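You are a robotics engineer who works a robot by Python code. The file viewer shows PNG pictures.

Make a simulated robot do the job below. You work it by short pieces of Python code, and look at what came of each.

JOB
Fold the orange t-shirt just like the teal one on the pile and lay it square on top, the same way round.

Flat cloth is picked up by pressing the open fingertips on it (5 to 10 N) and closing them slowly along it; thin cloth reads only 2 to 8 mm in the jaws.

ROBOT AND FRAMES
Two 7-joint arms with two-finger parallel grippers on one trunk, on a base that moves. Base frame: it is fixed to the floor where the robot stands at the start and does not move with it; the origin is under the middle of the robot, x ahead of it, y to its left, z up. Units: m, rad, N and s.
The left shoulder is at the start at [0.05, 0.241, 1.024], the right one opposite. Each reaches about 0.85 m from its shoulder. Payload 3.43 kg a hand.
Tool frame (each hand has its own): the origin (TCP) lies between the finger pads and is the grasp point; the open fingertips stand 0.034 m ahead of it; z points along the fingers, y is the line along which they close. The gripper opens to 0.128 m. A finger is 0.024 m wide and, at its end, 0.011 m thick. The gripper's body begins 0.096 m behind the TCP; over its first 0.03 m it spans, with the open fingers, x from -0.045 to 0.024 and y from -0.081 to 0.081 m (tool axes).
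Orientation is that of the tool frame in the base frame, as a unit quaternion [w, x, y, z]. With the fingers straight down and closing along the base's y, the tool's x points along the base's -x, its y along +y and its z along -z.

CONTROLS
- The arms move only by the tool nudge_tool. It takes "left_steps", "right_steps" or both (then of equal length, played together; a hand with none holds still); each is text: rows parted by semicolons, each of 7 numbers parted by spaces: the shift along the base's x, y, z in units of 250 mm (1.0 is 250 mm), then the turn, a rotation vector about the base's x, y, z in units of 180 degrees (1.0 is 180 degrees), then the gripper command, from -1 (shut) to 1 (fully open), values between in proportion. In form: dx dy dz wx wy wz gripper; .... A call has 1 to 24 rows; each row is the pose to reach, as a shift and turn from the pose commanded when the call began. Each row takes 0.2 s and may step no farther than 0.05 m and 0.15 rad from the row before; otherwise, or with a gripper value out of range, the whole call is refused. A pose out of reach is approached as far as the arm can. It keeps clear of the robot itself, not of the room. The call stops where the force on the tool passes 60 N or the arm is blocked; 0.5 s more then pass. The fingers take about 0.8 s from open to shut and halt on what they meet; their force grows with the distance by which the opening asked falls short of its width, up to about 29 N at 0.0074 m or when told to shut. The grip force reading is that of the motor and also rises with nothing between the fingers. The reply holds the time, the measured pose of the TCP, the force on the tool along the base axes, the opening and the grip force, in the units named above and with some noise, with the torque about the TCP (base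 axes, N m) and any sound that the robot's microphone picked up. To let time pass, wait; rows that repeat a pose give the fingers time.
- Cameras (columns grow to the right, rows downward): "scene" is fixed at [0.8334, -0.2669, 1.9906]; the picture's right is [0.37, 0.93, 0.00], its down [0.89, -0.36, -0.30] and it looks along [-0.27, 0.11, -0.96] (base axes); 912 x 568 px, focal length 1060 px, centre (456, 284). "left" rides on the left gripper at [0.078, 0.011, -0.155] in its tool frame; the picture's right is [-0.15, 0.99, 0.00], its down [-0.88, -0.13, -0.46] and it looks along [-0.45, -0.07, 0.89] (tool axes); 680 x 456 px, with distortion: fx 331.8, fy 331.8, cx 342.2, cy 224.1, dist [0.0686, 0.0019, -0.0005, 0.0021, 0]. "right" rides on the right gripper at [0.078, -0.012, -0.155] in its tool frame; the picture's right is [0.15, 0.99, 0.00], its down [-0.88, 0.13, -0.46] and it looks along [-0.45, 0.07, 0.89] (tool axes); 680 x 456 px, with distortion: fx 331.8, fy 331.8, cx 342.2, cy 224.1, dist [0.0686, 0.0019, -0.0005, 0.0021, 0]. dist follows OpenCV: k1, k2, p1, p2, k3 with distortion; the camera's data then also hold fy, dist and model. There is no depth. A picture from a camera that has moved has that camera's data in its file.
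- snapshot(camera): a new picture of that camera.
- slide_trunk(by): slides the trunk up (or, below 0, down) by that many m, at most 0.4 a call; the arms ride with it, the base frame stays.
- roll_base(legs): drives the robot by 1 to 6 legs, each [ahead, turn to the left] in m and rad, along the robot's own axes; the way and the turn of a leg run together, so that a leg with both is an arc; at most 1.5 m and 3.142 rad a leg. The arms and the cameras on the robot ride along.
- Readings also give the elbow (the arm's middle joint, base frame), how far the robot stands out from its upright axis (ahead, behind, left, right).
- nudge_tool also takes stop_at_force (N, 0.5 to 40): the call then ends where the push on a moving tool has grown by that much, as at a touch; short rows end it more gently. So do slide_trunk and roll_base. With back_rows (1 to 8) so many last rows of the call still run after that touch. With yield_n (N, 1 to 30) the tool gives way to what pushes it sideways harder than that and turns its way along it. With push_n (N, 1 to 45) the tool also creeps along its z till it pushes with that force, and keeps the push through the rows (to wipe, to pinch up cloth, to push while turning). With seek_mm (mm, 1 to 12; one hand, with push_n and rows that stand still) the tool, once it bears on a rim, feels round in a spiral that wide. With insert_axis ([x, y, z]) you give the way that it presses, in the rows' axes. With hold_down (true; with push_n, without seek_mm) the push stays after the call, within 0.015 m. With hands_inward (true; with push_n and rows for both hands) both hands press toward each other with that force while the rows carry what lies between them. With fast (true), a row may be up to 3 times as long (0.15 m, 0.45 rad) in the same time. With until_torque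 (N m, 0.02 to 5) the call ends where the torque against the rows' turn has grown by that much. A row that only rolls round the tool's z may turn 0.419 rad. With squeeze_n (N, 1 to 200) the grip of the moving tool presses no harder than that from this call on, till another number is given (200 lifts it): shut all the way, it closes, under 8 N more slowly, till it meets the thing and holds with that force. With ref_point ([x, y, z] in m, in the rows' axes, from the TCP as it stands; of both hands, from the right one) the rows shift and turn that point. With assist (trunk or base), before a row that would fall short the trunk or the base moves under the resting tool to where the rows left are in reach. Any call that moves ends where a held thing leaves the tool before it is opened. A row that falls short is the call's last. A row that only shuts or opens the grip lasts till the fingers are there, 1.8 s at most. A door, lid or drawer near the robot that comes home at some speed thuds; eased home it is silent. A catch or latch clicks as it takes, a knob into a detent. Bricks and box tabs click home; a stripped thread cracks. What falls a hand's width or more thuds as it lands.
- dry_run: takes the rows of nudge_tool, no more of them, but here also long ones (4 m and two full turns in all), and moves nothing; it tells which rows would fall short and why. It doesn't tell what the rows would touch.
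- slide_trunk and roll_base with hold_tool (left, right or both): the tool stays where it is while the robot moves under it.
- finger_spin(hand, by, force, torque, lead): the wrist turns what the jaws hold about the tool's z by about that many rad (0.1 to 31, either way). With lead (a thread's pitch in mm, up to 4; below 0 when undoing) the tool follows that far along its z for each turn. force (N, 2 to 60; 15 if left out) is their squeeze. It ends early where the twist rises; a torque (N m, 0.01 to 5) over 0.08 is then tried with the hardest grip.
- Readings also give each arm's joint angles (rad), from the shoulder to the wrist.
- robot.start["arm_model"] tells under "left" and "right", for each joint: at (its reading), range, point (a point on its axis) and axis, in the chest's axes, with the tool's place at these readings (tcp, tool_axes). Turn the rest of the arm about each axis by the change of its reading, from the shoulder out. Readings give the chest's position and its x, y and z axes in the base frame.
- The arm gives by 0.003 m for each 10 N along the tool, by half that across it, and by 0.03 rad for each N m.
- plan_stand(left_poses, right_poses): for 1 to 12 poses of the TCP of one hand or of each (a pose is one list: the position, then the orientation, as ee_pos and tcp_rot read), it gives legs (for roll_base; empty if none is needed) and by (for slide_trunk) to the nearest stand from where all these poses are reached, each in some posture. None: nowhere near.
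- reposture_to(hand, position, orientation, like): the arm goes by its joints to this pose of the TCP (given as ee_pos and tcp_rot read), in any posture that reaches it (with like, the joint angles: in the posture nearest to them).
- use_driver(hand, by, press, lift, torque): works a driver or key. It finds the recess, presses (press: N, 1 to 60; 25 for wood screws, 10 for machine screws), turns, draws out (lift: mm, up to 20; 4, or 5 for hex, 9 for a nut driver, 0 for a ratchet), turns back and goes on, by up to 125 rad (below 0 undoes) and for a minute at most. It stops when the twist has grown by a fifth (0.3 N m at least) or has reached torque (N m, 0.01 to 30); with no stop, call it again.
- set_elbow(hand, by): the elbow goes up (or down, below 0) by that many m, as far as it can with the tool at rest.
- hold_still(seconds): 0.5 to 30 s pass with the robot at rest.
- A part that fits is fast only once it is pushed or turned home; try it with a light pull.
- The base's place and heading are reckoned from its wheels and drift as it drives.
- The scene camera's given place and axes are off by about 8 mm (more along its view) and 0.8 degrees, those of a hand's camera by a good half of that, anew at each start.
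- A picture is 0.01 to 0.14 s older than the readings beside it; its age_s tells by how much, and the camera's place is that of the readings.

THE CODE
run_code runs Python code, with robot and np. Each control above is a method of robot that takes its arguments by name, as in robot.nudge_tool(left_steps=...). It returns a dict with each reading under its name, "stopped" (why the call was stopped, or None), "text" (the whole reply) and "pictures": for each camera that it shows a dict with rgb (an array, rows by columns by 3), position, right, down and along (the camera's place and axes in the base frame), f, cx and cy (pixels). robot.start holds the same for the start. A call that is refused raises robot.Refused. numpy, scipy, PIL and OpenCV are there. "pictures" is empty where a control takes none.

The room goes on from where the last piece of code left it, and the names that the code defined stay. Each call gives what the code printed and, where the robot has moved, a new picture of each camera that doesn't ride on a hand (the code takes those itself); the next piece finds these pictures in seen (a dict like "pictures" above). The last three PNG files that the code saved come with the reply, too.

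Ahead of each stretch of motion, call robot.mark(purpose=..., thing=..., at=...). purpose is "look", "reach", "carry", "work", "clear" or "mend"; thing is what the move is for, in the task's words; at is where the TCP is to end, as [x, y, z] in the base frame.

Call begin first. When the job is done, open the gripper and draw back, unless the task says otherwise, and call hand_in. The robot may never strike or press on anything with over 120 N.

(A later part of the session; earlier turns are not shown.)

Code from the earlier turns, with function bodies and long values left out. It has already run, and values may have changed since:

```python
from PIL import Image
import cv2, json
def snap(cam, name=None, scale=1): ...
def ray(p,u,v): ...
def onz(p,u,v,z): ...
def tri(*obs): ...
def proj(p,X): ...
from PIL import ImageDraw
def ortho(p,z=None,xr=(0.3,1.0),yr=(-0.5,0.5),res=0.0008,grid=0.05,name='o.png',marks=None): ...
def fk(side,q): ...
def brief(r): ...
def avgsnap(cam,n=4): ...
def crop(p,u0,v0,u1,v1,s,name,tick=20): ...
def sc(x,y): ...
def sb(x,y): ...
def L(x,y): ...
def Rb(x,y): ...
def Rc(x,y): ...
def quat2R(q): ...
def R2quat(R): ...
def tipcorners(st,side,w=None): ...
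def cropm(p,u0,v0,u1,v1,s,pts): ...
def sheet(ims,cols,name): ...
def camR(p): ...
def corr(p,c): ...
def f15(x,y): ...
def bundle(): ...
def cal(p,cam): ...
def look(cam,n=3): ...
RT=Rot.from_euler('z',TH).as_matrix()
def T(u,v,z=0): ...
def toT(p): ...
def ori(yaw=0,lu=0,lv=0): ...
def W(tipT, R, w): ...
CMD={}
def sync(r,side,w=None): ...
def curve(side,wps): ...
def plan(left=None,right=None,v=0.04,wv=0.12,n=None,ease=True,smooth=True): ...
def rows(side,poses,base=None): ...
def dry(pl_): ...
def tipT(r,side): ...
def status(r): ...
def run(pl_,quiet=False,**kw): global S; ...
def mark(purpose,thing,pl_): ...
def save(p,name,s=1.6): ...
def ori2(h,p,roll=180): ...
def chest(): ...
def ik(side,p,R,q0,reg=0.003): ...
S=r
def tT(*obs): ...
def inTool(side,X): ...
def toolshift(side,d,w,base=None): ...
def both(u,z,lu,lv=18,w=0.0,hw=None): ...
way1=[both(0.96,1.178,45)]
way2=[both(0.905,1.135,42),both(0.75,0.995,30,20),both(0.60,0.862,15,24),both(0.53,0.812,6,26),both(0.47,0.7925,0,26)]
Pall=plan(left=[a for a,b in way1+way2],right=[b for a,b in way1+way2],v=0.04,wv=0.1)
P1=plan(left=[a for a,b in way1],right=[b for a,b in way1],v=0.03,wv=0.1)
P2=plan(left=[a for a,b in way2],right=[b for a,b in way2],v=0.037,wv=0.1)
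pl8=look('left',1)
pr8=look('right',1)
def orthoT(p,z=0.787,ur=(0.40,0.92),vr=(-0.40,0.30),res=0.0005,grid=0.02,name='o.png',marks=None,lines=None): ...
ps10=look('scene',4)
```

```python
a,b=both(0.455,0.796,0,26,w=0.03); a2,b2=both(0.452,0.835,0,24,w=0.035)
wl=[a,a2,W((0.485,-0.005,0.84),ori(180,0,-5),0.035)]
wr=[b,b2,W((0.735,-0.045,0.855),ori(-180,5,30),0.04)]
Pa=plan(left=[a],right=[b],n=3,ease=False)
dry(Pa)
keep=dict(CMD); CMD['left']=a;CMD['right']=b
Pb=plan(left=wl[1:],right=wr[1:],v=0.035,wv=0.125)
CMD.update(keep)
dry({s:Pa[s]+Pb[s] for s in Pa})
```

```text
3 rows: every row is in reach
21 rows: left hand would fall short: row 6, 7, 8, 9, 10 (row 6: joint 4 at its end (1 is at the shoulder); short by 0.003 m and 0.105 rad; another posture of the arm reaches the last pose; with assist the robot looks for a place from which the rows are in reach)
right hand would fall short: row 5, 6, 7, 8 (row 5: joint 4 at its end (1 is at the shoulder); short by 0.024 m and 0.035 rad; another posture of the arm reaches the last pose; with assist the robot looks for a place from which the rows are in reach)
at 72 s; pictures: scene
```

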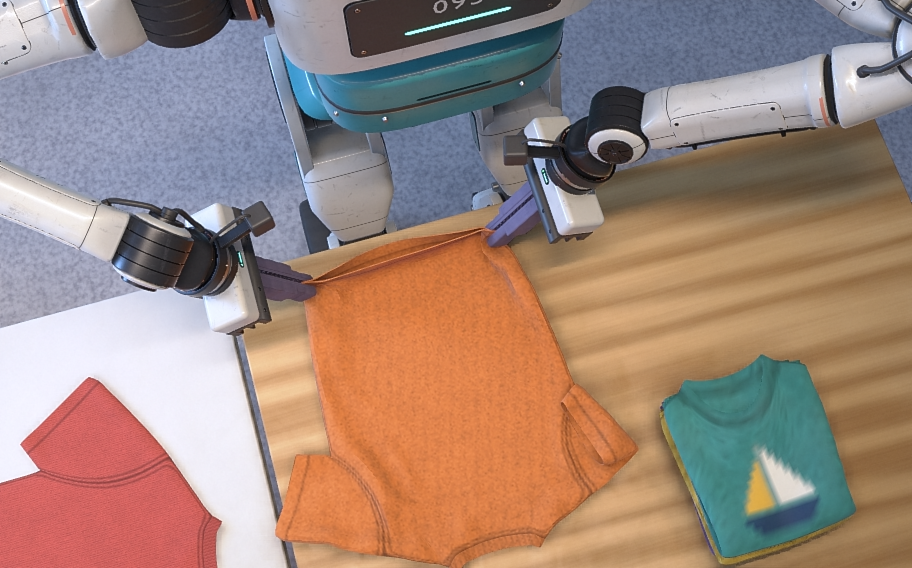

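```python
a,b=both(0.457,0.796,-3,26,w=0.028)
a2=W((0.458,-0.012,0.83),ori(100,-13,-18),0.035); b2=W((0.46,-0.25,0.83),ori(-95,-16,26),0.035)
wl=[a2,W((0.485,-0.005,0.84),ori(180,0,-5),0.035)]
wr=[b2,W((0.735,-0.045,0.855),ori(-180,5,30),0.04)]
Pa=plan(left=[a],right=[b],n=3,ease=False)
keep=dict(CMD); CMD['left']=a;CMD['right']=b
Pb=plan(left=wl,right=wr,v=0.035,wv=0.125)
CMD.update(keep)
P={s:Pa[s]+Pb[s] for s in Pa}
d=dry(P)
```

```text
20 rows: every row is in reach
at 72 s; pictures: scene
```

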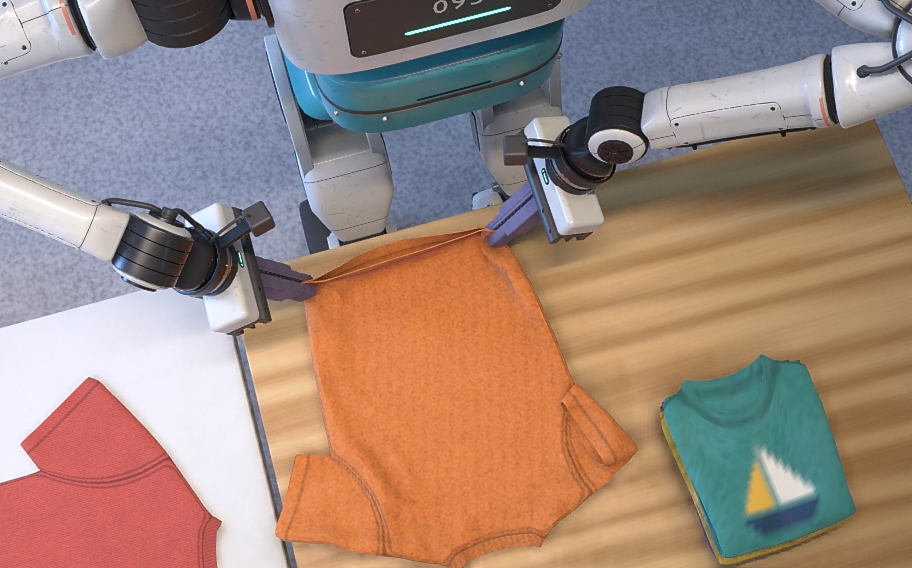

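```python
mark('clear','orange t-shirt',Pa)
r=run({s:[(p,R_,0.028) for p,R_,w in Pa[s]] for s in Pa},quiet=True); print(r['left_width'],r['right_width'])
mark('reach','left side and sleeve of the orange t-shirt',Pb)
r=run(Pb)
pl11=look('left',2);pr11=look('right',2);ps11=look('scene',2);save(pl11,'left.png',2);save(pr11,'right.png',2)
orthoT(ps11)
```

```text
0.0275 0.0277
t 77.7 stopped None chest z 1.1439
  left tip [ 0.4851 -0.0047  0.8399] err [ 0.0001  0.0004 -0.0001] F [-1.0, 0.8, -2.1] w 0.0337 g 0.0 q [2.105, 0.202, -2.143, 2.292, -1.454, 0.824, 1.915] elb [0.564, 0.193, 1.291]
  right tip [ 0.7353 -0.0462  0.8555] err [ 0.0001 -0.0012  0.0005] F [1.7, 1.3, -1.8] w 0.0398 g 0.1 q [1.754, 0.501, -2.011, 1.573, -1.103, 0.752, 0.829] elb [0.496, -0.464, 1.187]
  >> left joints allow a turn about the tool's z of: [4.887, -2.094]
  >> right joints allow a turn about the tool's z of: [2.618, -3.84]
at 78 s; pictures: scene, left.png, right.png, o.png
```

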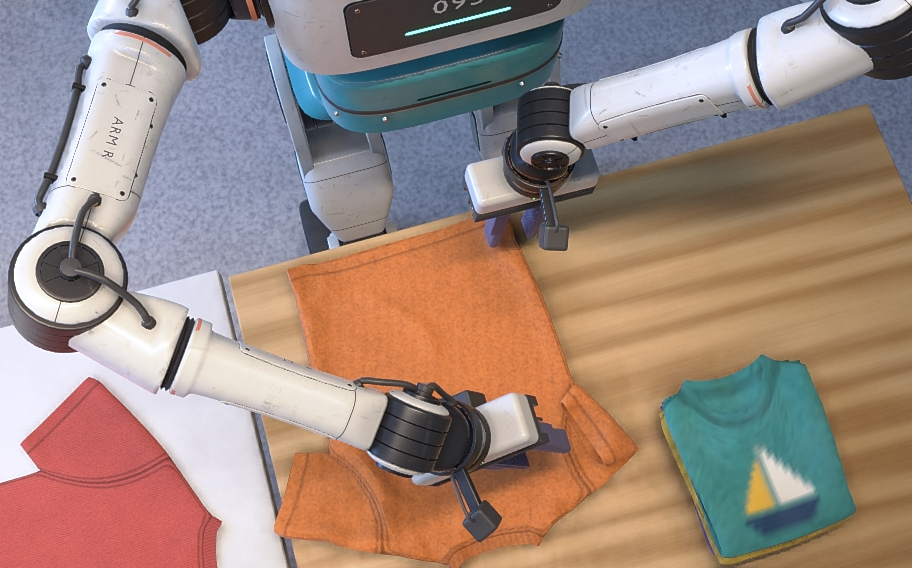

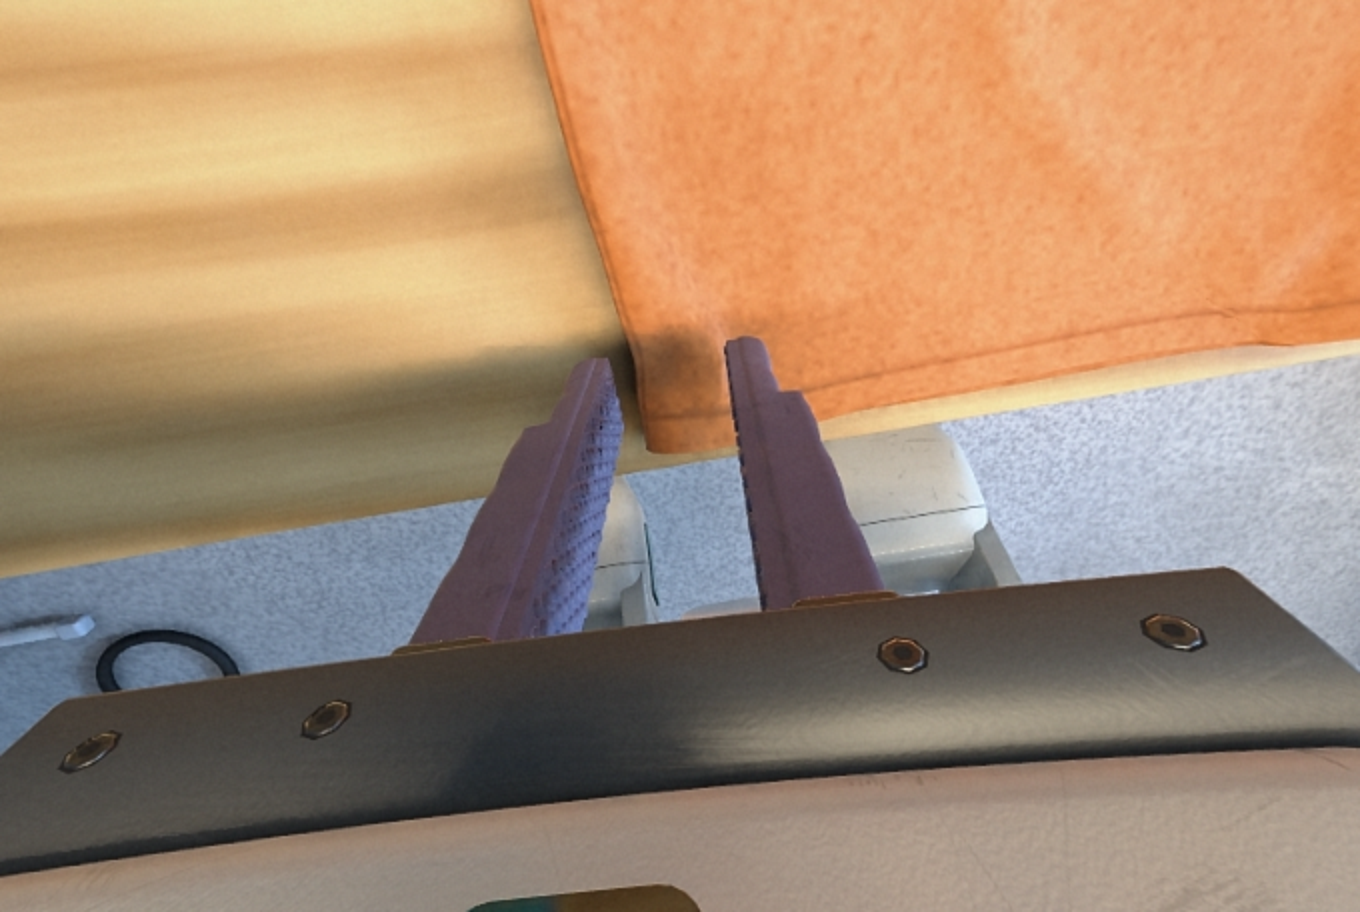

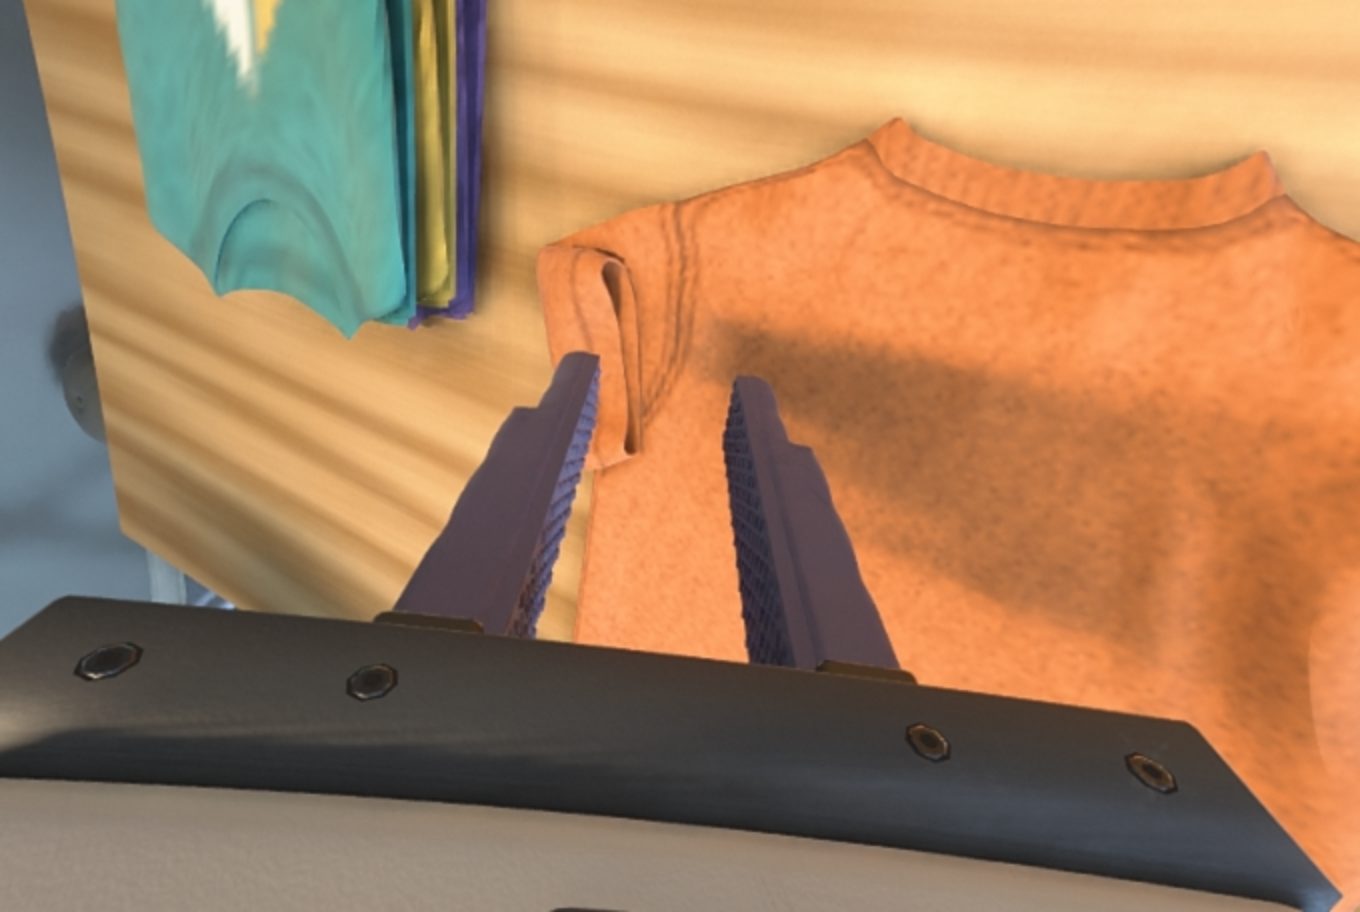

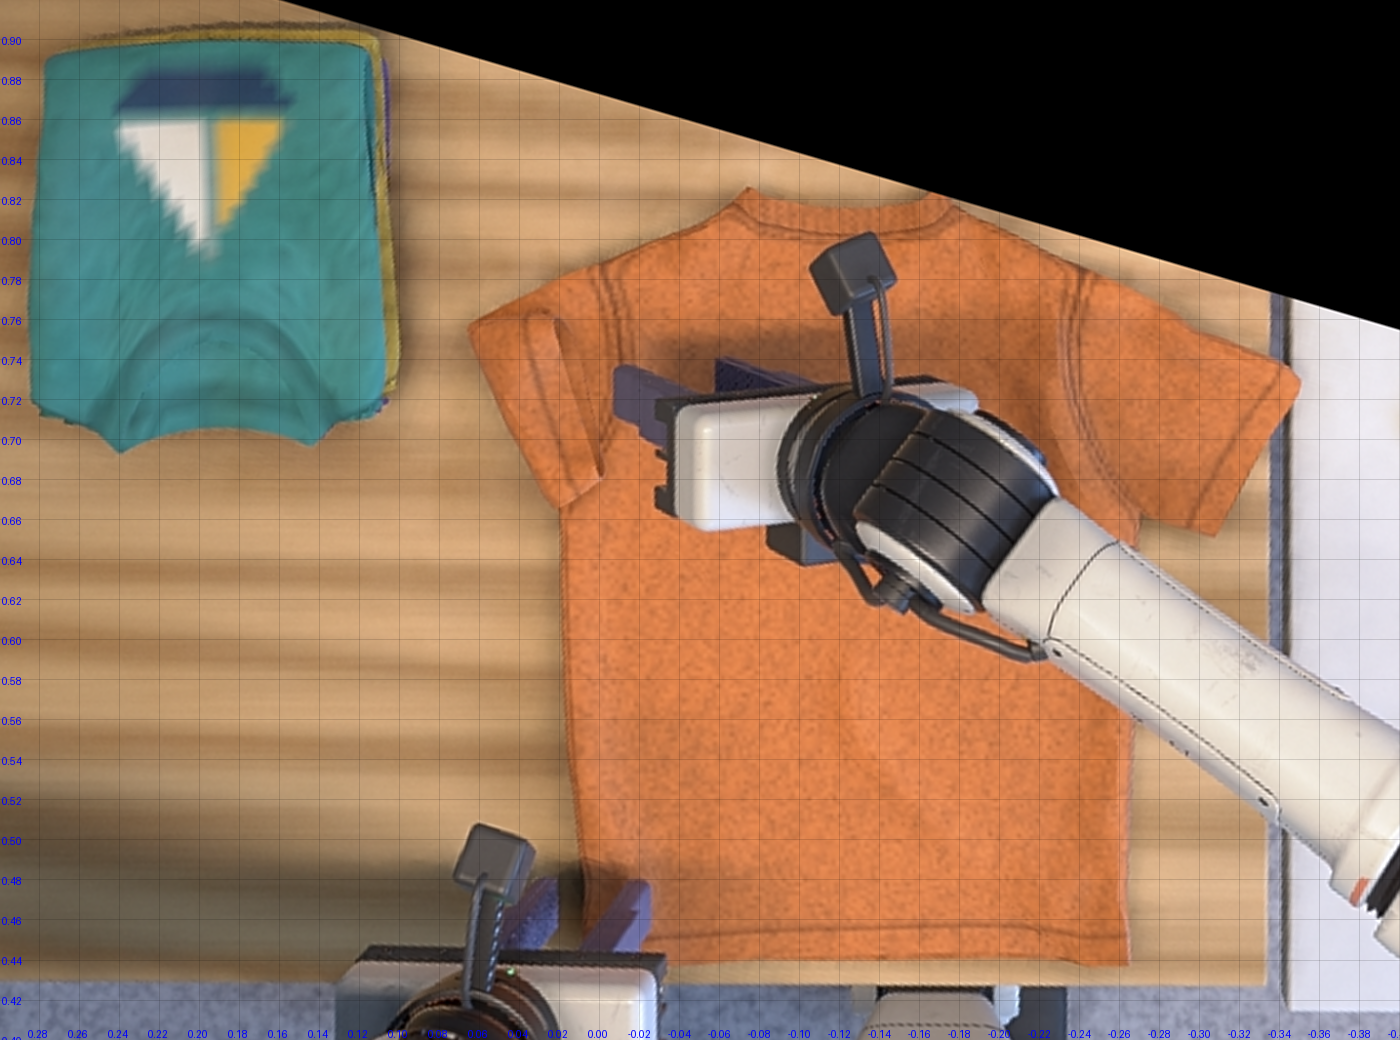

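```python
crop(pr11,255,90,365,245,8,'a.png',10)
print('cuff top',tT((pr11,309,130),(ps11,602,463.5)))
print('cuff low',tT((pr11,317,227),(ps11,561,402)))
print('fold top',tT((pr11,270,126),(ps11,638,449)))
print('collar L',tT((pr11,449.5,58.5),(ps11,541,545.5)))
print('collar R',toT(onz(pr11,633,75.5,0.787)),toT(onz(pr11,449.5,58.5,0.787)))
print('hem corner',toT(onz(pl11,324,225,0.787)),'edge',toT(onz(pl11,317,180,0.786)),toT(onz(pl11,290,95,0.786)))
orthoT(pl11,ur=(0.40,0.64),vr=(-0.15,0.1),res=0.0003,name='b.png')
orthoT(pr11,ur=(0.62,0.9),vr=(-0.22,0.12),res=0.0003,name='c.png')
```

```text
cuff top (array([0.7607, 0.0226, 0.7841]), array([0.0004, 0.0004]))
cuff low (array([ 0.6808, -0.0013,  0.7874]), array([0.0011, 0.0011]))
fold top (array([0.7555, 0.0678, 0.7799]), array([0.0013, 0.0013]))
collar L (array([ 0.8278, -0.0693,  0.7568]), array([0.0013, 0.0013]))
collar R [ 0.8255 -0.1705  0.787 ] [ 0.8251 -0.0778  0.787 ]
hem corner [0.4395 0.0072 0.787 ] edge [0.4778 0.006  0.786 ] [0.5395 0.013  0.786 ]
at 78 s; pictures: a.png, b.png, c.png
```

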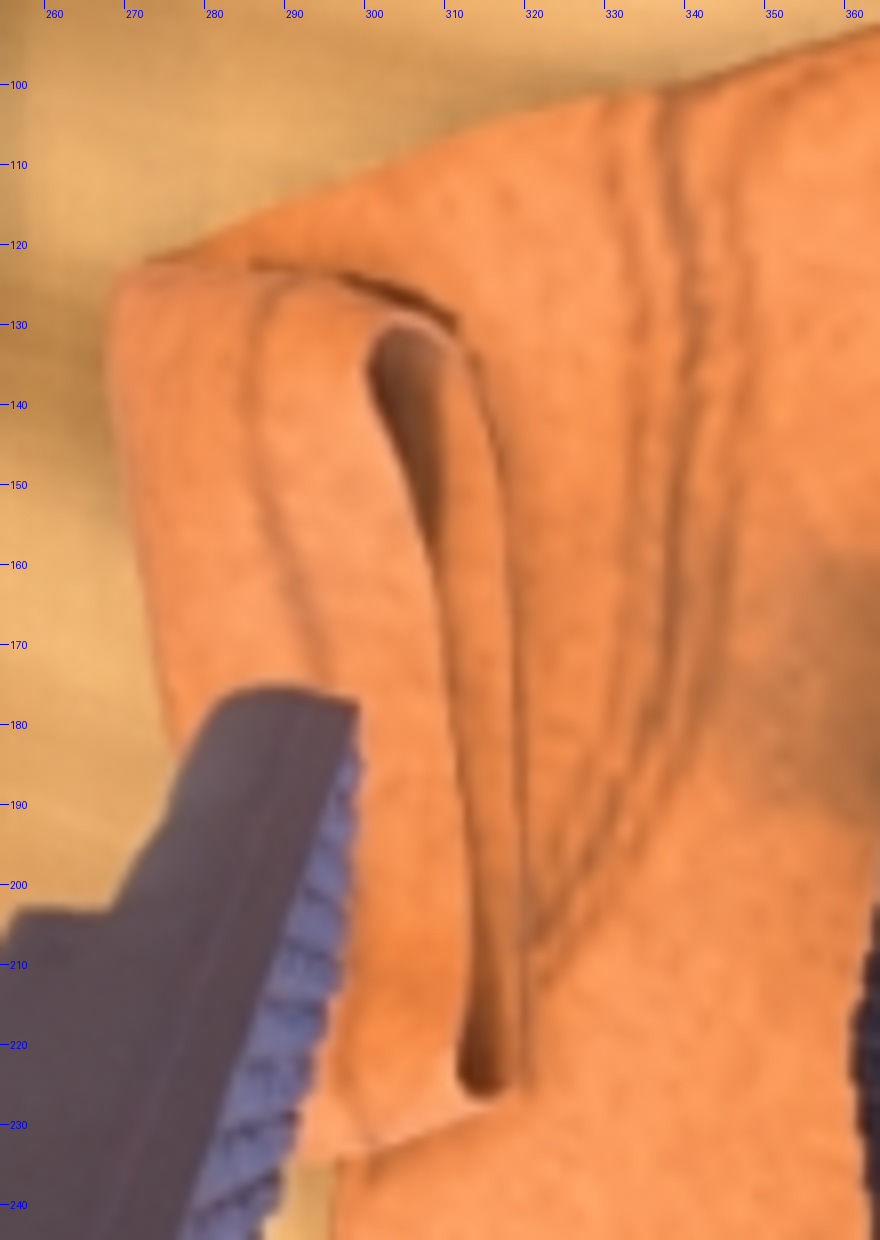

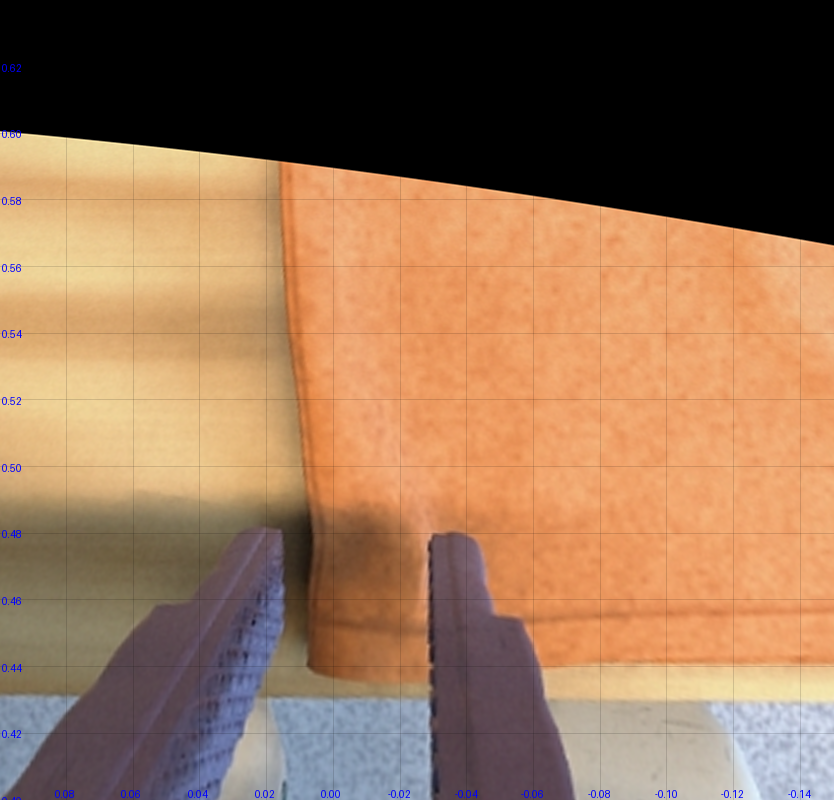

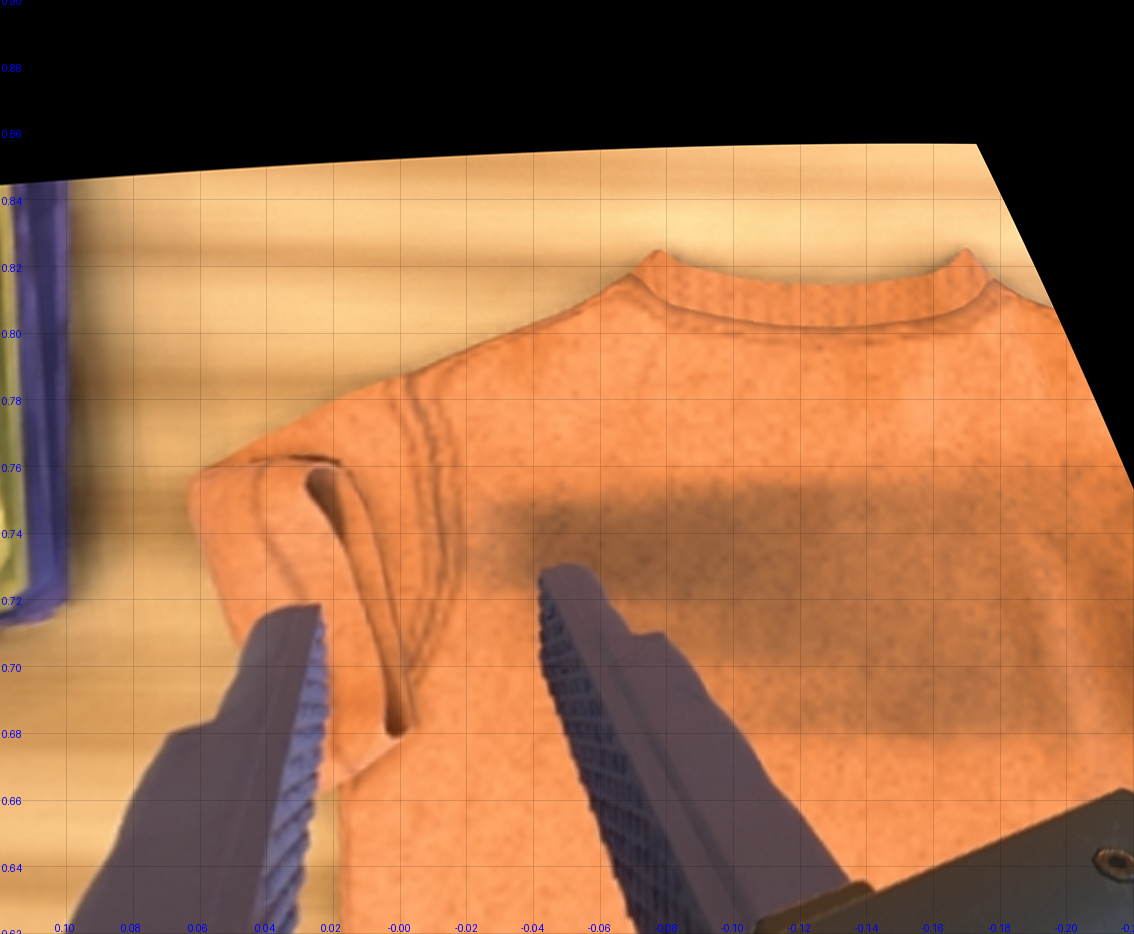

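```python
RLn=ori(180+2,0,-4); RRf=ori(-180+15,0,6)
P=plan(left=[W((0.478,-0.003,0.815),RLn,0.036),W((0.476,-0.003,0.792),RLn,0.036)],
       right=[W((0.743,0.018,0.83),ori(-180+13,1,10),0.035),W((0.741,0.022,0.796),RRf,0.035)],v=0.022,wv=0.1)
mark('reach','left side and sleeve of the orange t-shirt',P)
r=run(P)
r=run({s:[CMD[s]]*3 for s in('left','right')},push_n=4)
pl12=look('left',1);pr12=look('right',1);crop(pl12,230,90,430,280,5,'a.png');crop(pr12,230,90,430,280,5,'b.png')
```

```text
t 79.8 stopped None chest z 1.1446
  left tip [ 0.4758 -0.0029  0.7924] err [-0.0002  0.0002  0.0004] F [-0.1, 0.8, -0.4] w 0.0365 g 0.0 q [2.012, 0.101, -2.244, 2.272, -1.641, 0.759, 2.103] elb [0.577, 0.161, 1.2661]
  right tip [0.7401 0.0217 0.7963] err [-0.0008 -0.0002  0.0003] F [1.7, -0.2, -1.8] w 0.0367 g 0.1 q [1.677, -0.08, -2.075, 1.033, -1.134, 1.114, 0.717] elb [0.546, -0.294, 1.167]
  >> left joints allow a turn about the tool's z of: [5.061, -0.873]
  >> right joints allow a turn about the tool's z of: [2.443, -3.665]
t 81.1 stopped None chest z 1.1446
  left tip [ 0.4761 -0.0031  0.7884] err [0. 0. 0.] F [0.9, 0.8, -0.9] w 0.0365 g 0.1 q [2.002, 0.096, -2.251, 2.267, -1.656, 0.756, 2.11] elb [0.578, 0.16, 1.263]
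  right tip [0.7406 0.0222 0.789 ] err [0. 0. 0.] F [1.7, -0.6, -1.8] w 0.0337 g 0.0 q [1.66, -0.086, -2.079, 1.019, -1.14, 1.105, 0.714] elb [0.546, -0.292, 1.162]
  >> left joints allow a turn about the tool's z of: [5.061, -0.873]
  >> right joints allow a turn about the tool's z of: [2.443, -3.665]
at 81 s; pictures: scene, a.png, b.png
```

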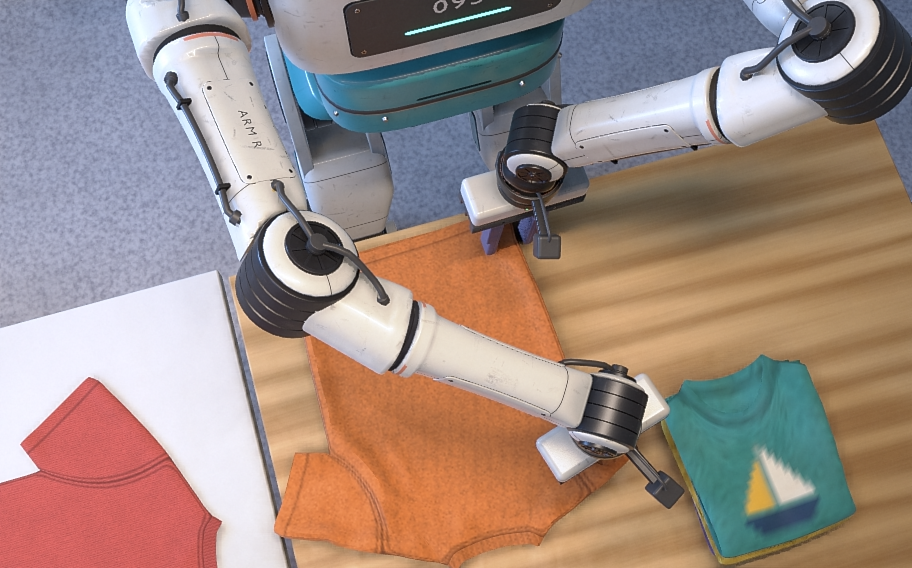

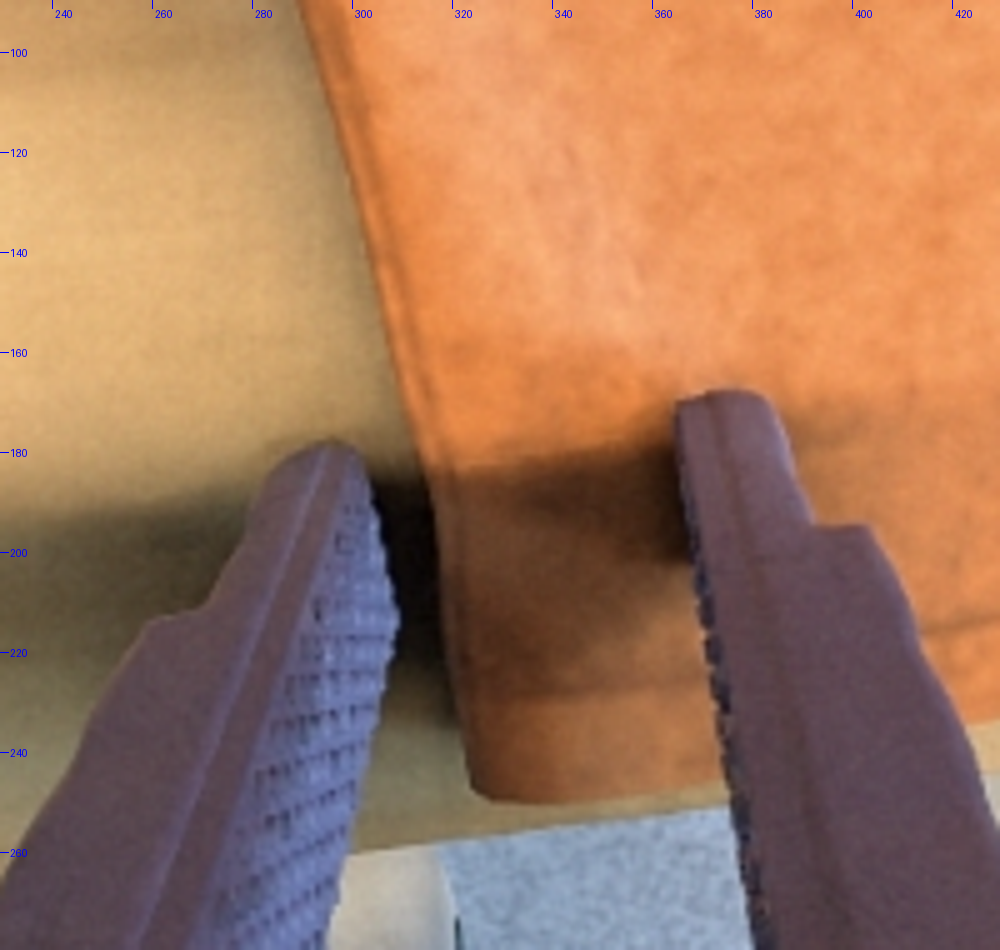

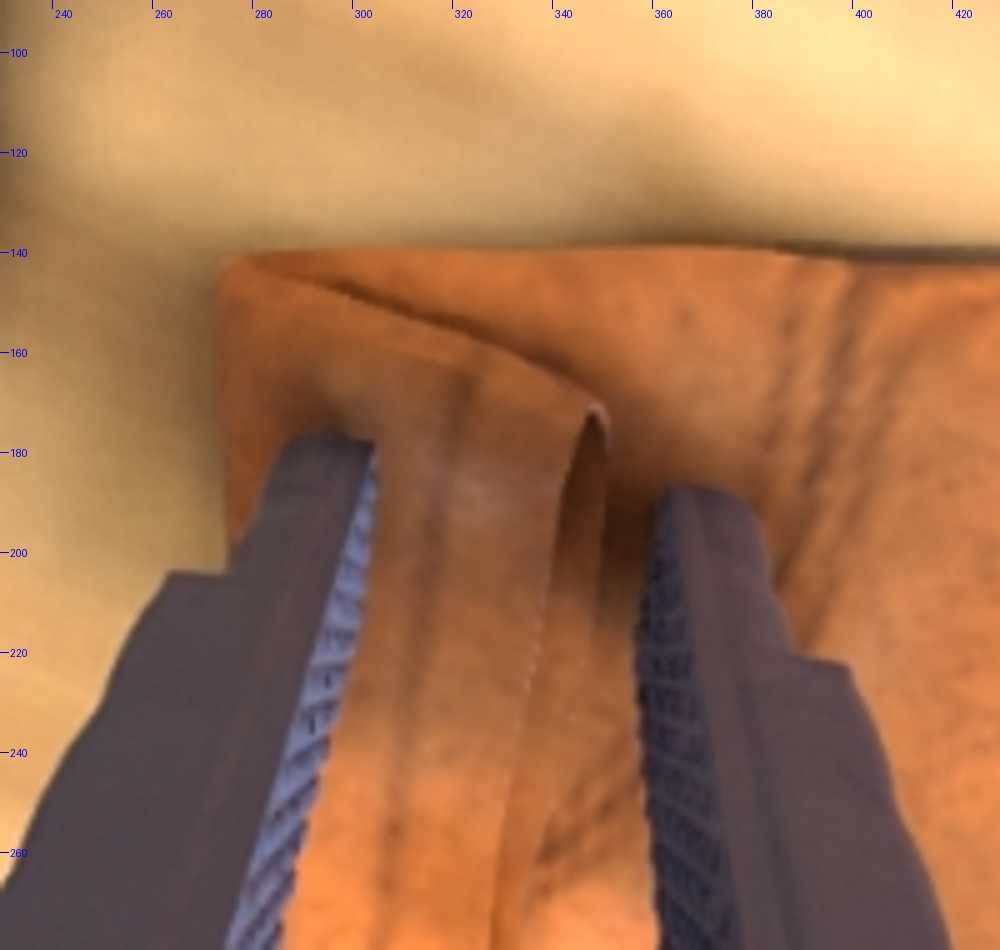

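```python
r=run({s:[CMD[s]]*6 for s in('left','right')},push_n=5)
pl12=look('left',1);pr12=look('right',1);sheet([cropm(pl12,250,120,410,270,4,[]),cropm(pr12,250,120,410,270,4,[])],2,'a.png')
```

```text
t 82.6 stopped None chest z 1.1447
  left tip [ 0.476  -0.0035  0.7821] err [0. 0. 0.] F [0.5, 0.5, 5.2] w 0.0365 g 0.0 q [1.984, 0.084, -2.262, 2.255, -1.676, 0.757, 2.122] elb [0.58, 0.156, 1.258]
  right tip [0.7408 0.0223 0.785 ] err [0. 0. 0.] F [0.7, -0.5, 5.4] w 0.0337 g 0.1 q [1.651, -0.093, -2.084, 1.007, -1.143, 1.103, 0.712] elb [0.546, -0.29, 1.159]
  >> left joints allow a turn about the tool's z of: [5.061, -0.873]
  >> right joints allow a turn about the tool's z of: [2.443, -3.665]
at 83 s; pictures: scene, a.png
```

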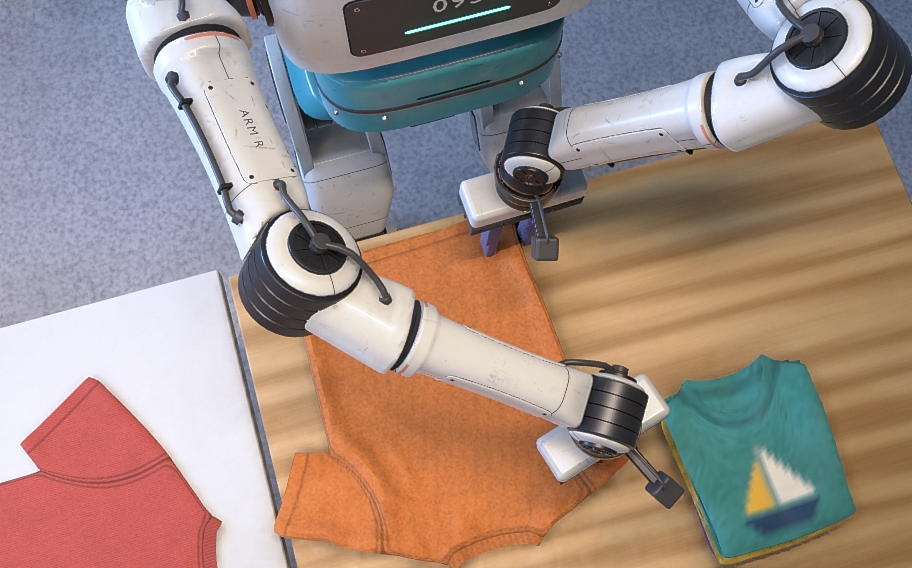

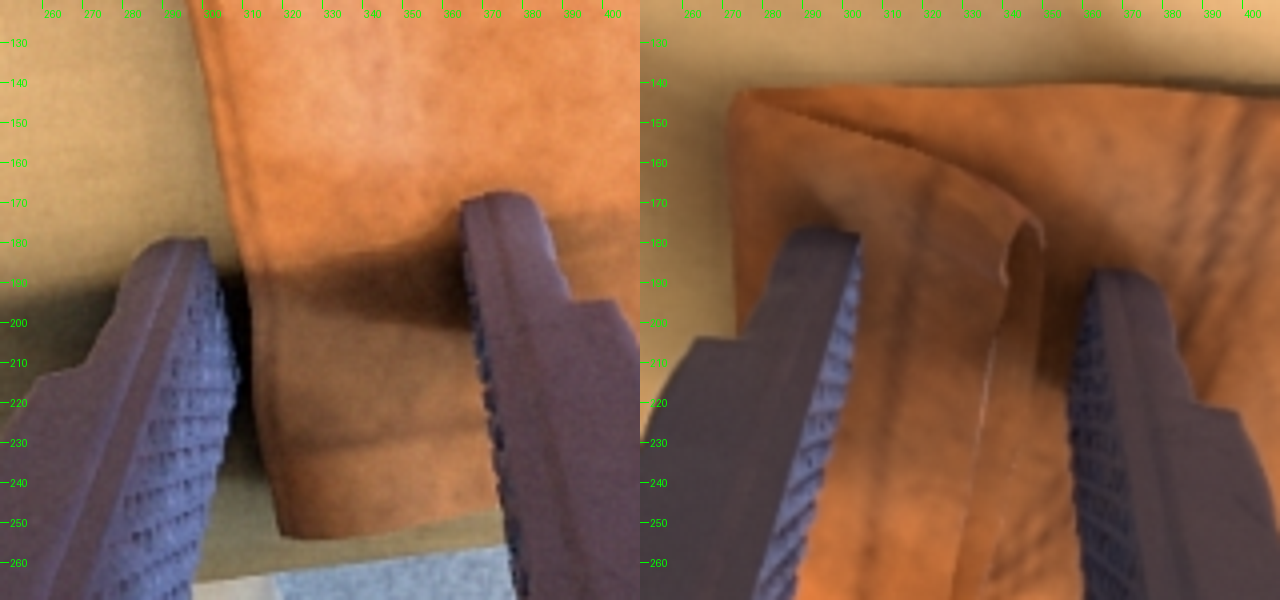

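```python
def pinch_rows(side,w0,fixed,dz=0.0,lag=1):
    """fixed: base-frame direction from the centre to the finger that stays still (None: both move)"""
    p,R,_=CMD[side]; y=R[:,1]
    sgn=0 if fixed is None else np.sign(y@fixed)
    ws=list(np.arange(w0-0.0075,0.0125,-0.0075))+[0.0]*4
    wf=([w0]*lag+[max(w,0.004) for w in ws])[:len(ws)]
    return [(p+sgn*y*(w0-a)/2+np.array([0,0,dz]),R,w) for w,a in zip(ws,wf)]
def pad(P):
    n=max(len(v) for v in P.values()); return {s:v+[v[-1]]*(n-len(v)) for s,v in P.items()}
P=pad({'left':pinch_rows('left',0.036,T(0,-1)),'right':pinch_rows('right',0.034,T(0,1),dz=0.0015)})
mark('reach','left side and sleeve of the orange t-shirt',P)
r=run(P)
pl12=look('left',1);pr12=look('right',1);sheet([cropm(pl12,250,100,420,270,4,[]),cropm(pr12,250,100,420,270,4,[])],2,'a.png')
```

```text
t 84.7 stopped None chest z 1.1446
  left tip [ 0.4768 -0.0194  0.7822] err [ 0.0001 -0.0001 -0.001 ] F [0.3, 1.8, 2.2] w 0.0047 g 3.6 q [1.97, 0.044, -2.229, 2.215, -1.648, 0.775, 2.121] elb [0.58, 0.143, 1.254]
  right tip [0.7373 0.0375 0.7853] err [ 0.0004  0.0006 -0.0026] F [1.0, -0.7, -0.2] w 0.0058 g 5.3 q [1.644, -0.127, -2.075, 0.979, -1.14, 1.108, 0.726] elb [0.545, -0.279, 1.157]
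  >> left joints allow a turn about the tool's z of: [5.061, -0.873]
  >> right joints allow a turn about the tool's z of: [2.443, -3.665]
at 85 s; pictures: scene, a.png
```

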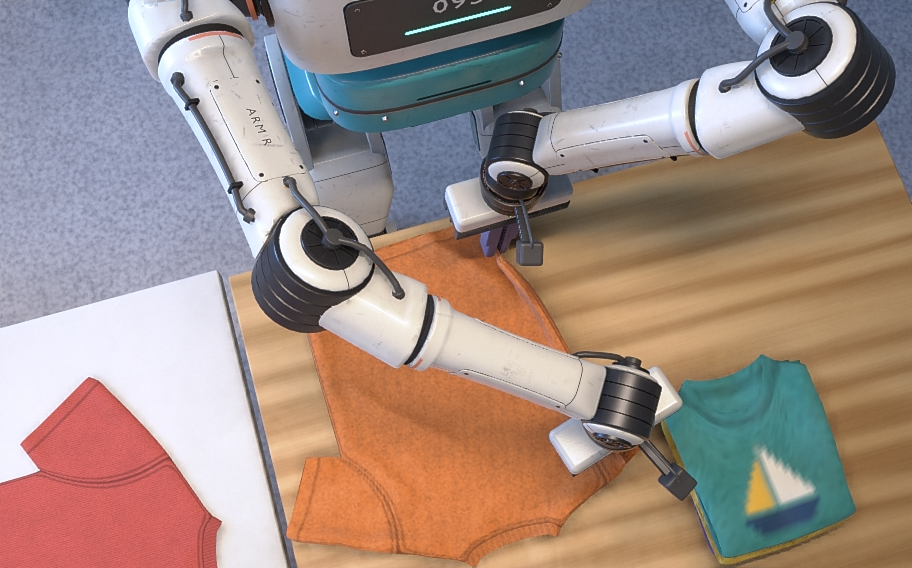

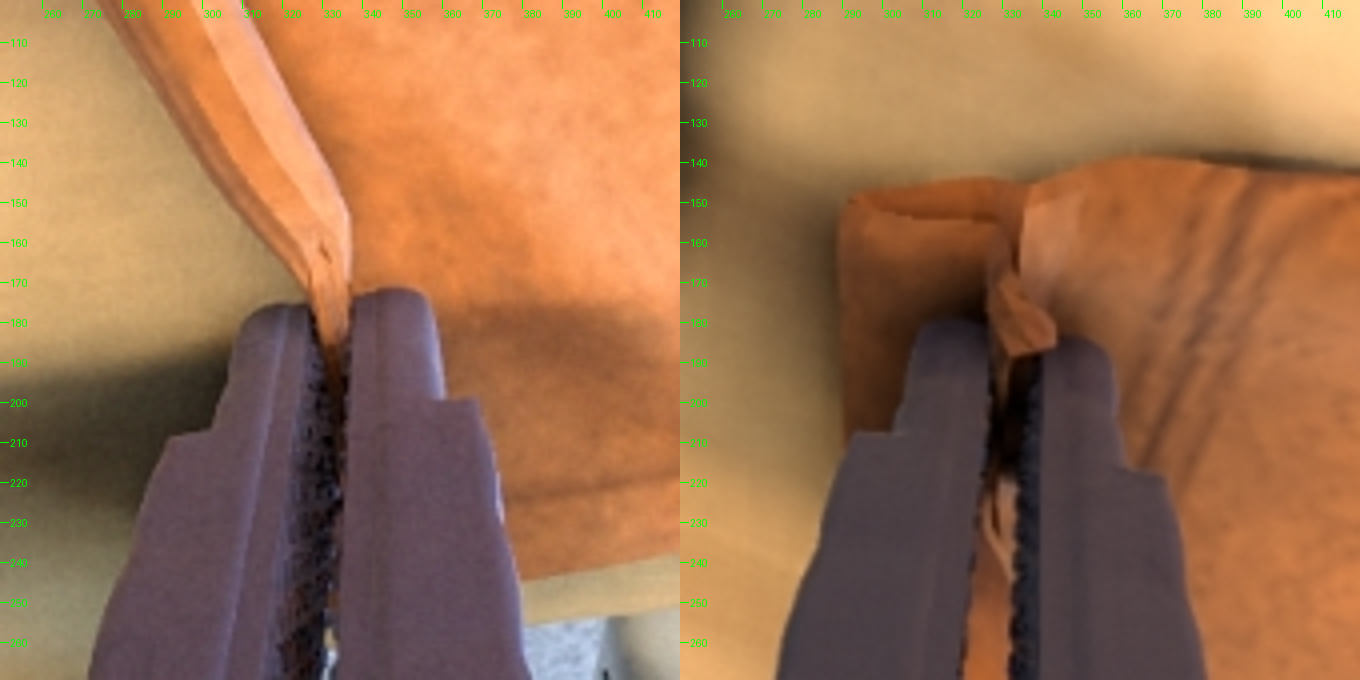

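```python
ps12=look('scene',2);orthoT(ps12)
orthoT(pr12,ur=(0.64,0.88),vr=(-0.16,0.14),res=0.0003,name='b.png')
```

```text
at 85 s; pictures: o.png, b.png
```

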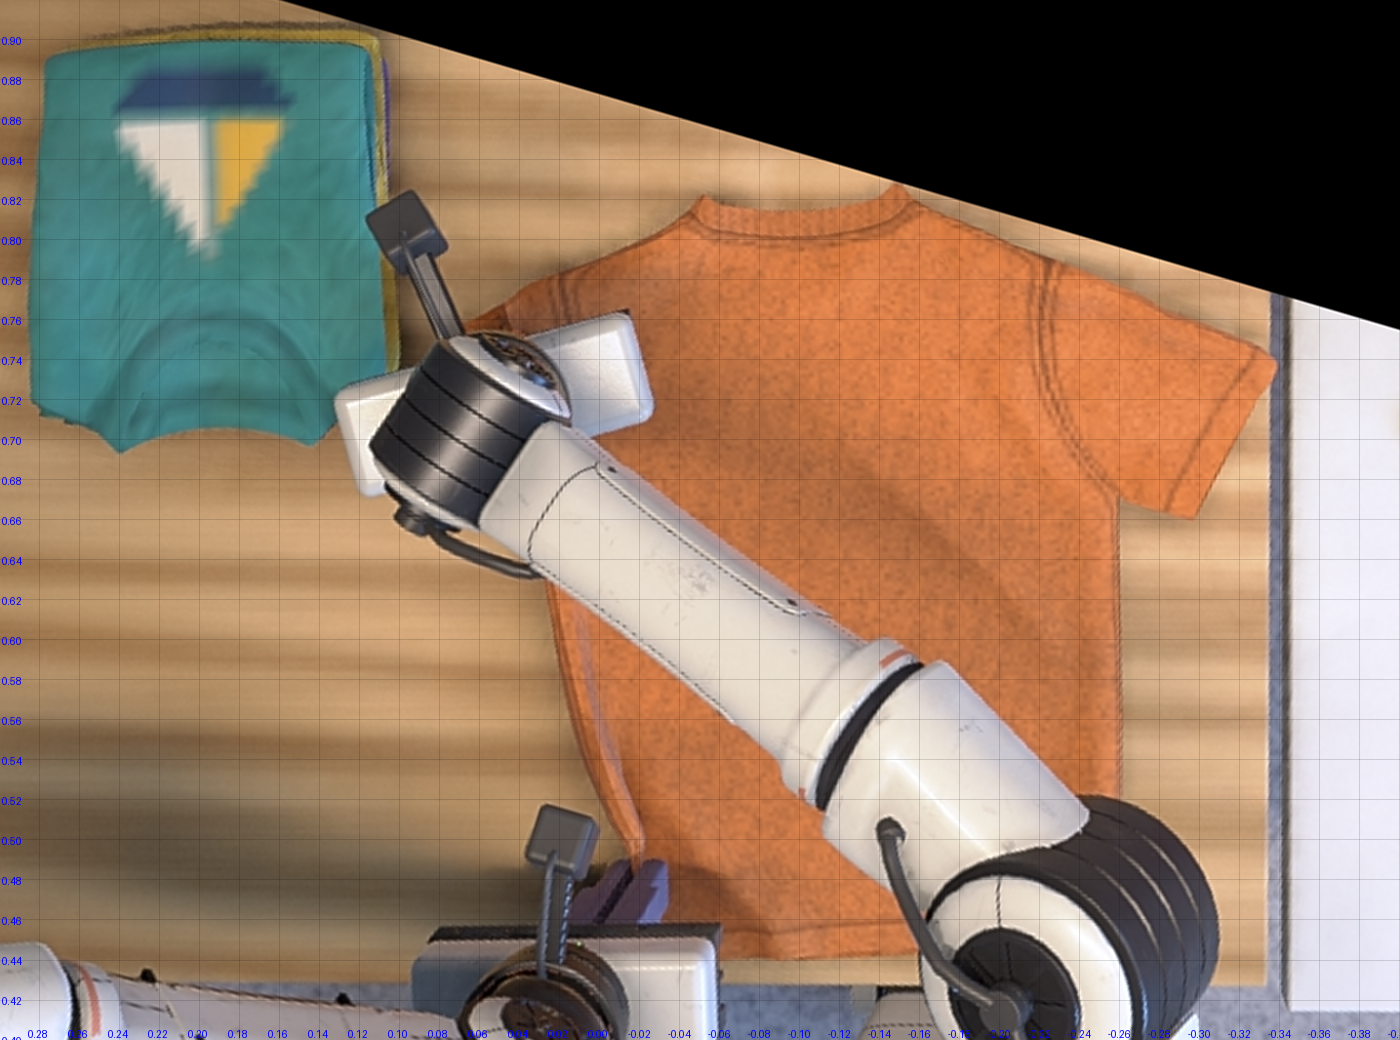

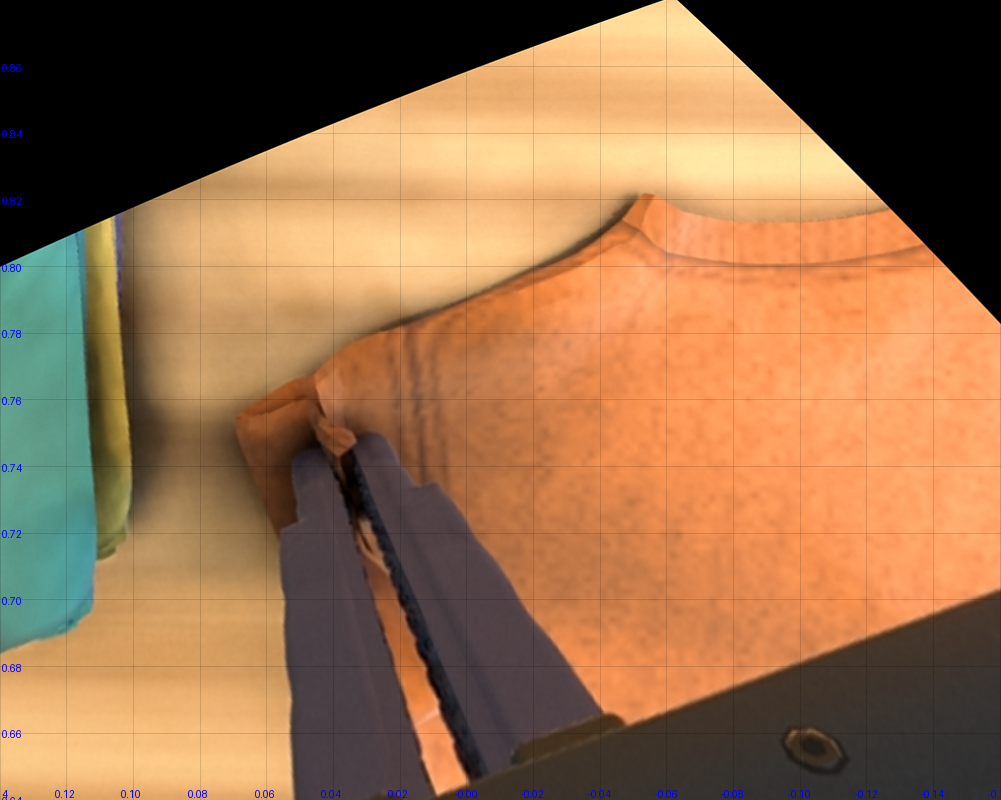

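```python
sync(S,'right');sync(S,'left')
P=plan(right=[W((0.738,0.030,0.818),RRf,0.0)],v=0.015)
mark('work','left side and sleeve of the orange t-shirt',P)
r=run(P)
pr12=look('right',1);crop(pr12,220,70,480,300,4.5,'a.png')
```

```text
t 85.8 stopped None chest z 1.1446
  left tip [ 0.4768 -0.0194  0.7822] err [0. 0. 0.] F [0.4, 1.6, 2.1] w 0.0047 g 4.3 q [1.97, 0.044, -2.229, 2.215, -1.646, 0.775, 2.121] elb [0.58, 0.143, 1.254]
  right tip [0.7374 0.0308 0.8173] err [-0.0005  0.0008 -0.0007] F [2.3, -0.1, -2.2] w 0.0056 g 5.5 q [1.71, -0.087, -2.047, 1.042, -1.126, 1.143, 0.731] elb [0.544, -0.291, 1.178]
  >> right joints allow a turn about the tool's z of: [2.443, -3.665]
at 86 s; pictures: scene, a.png
```

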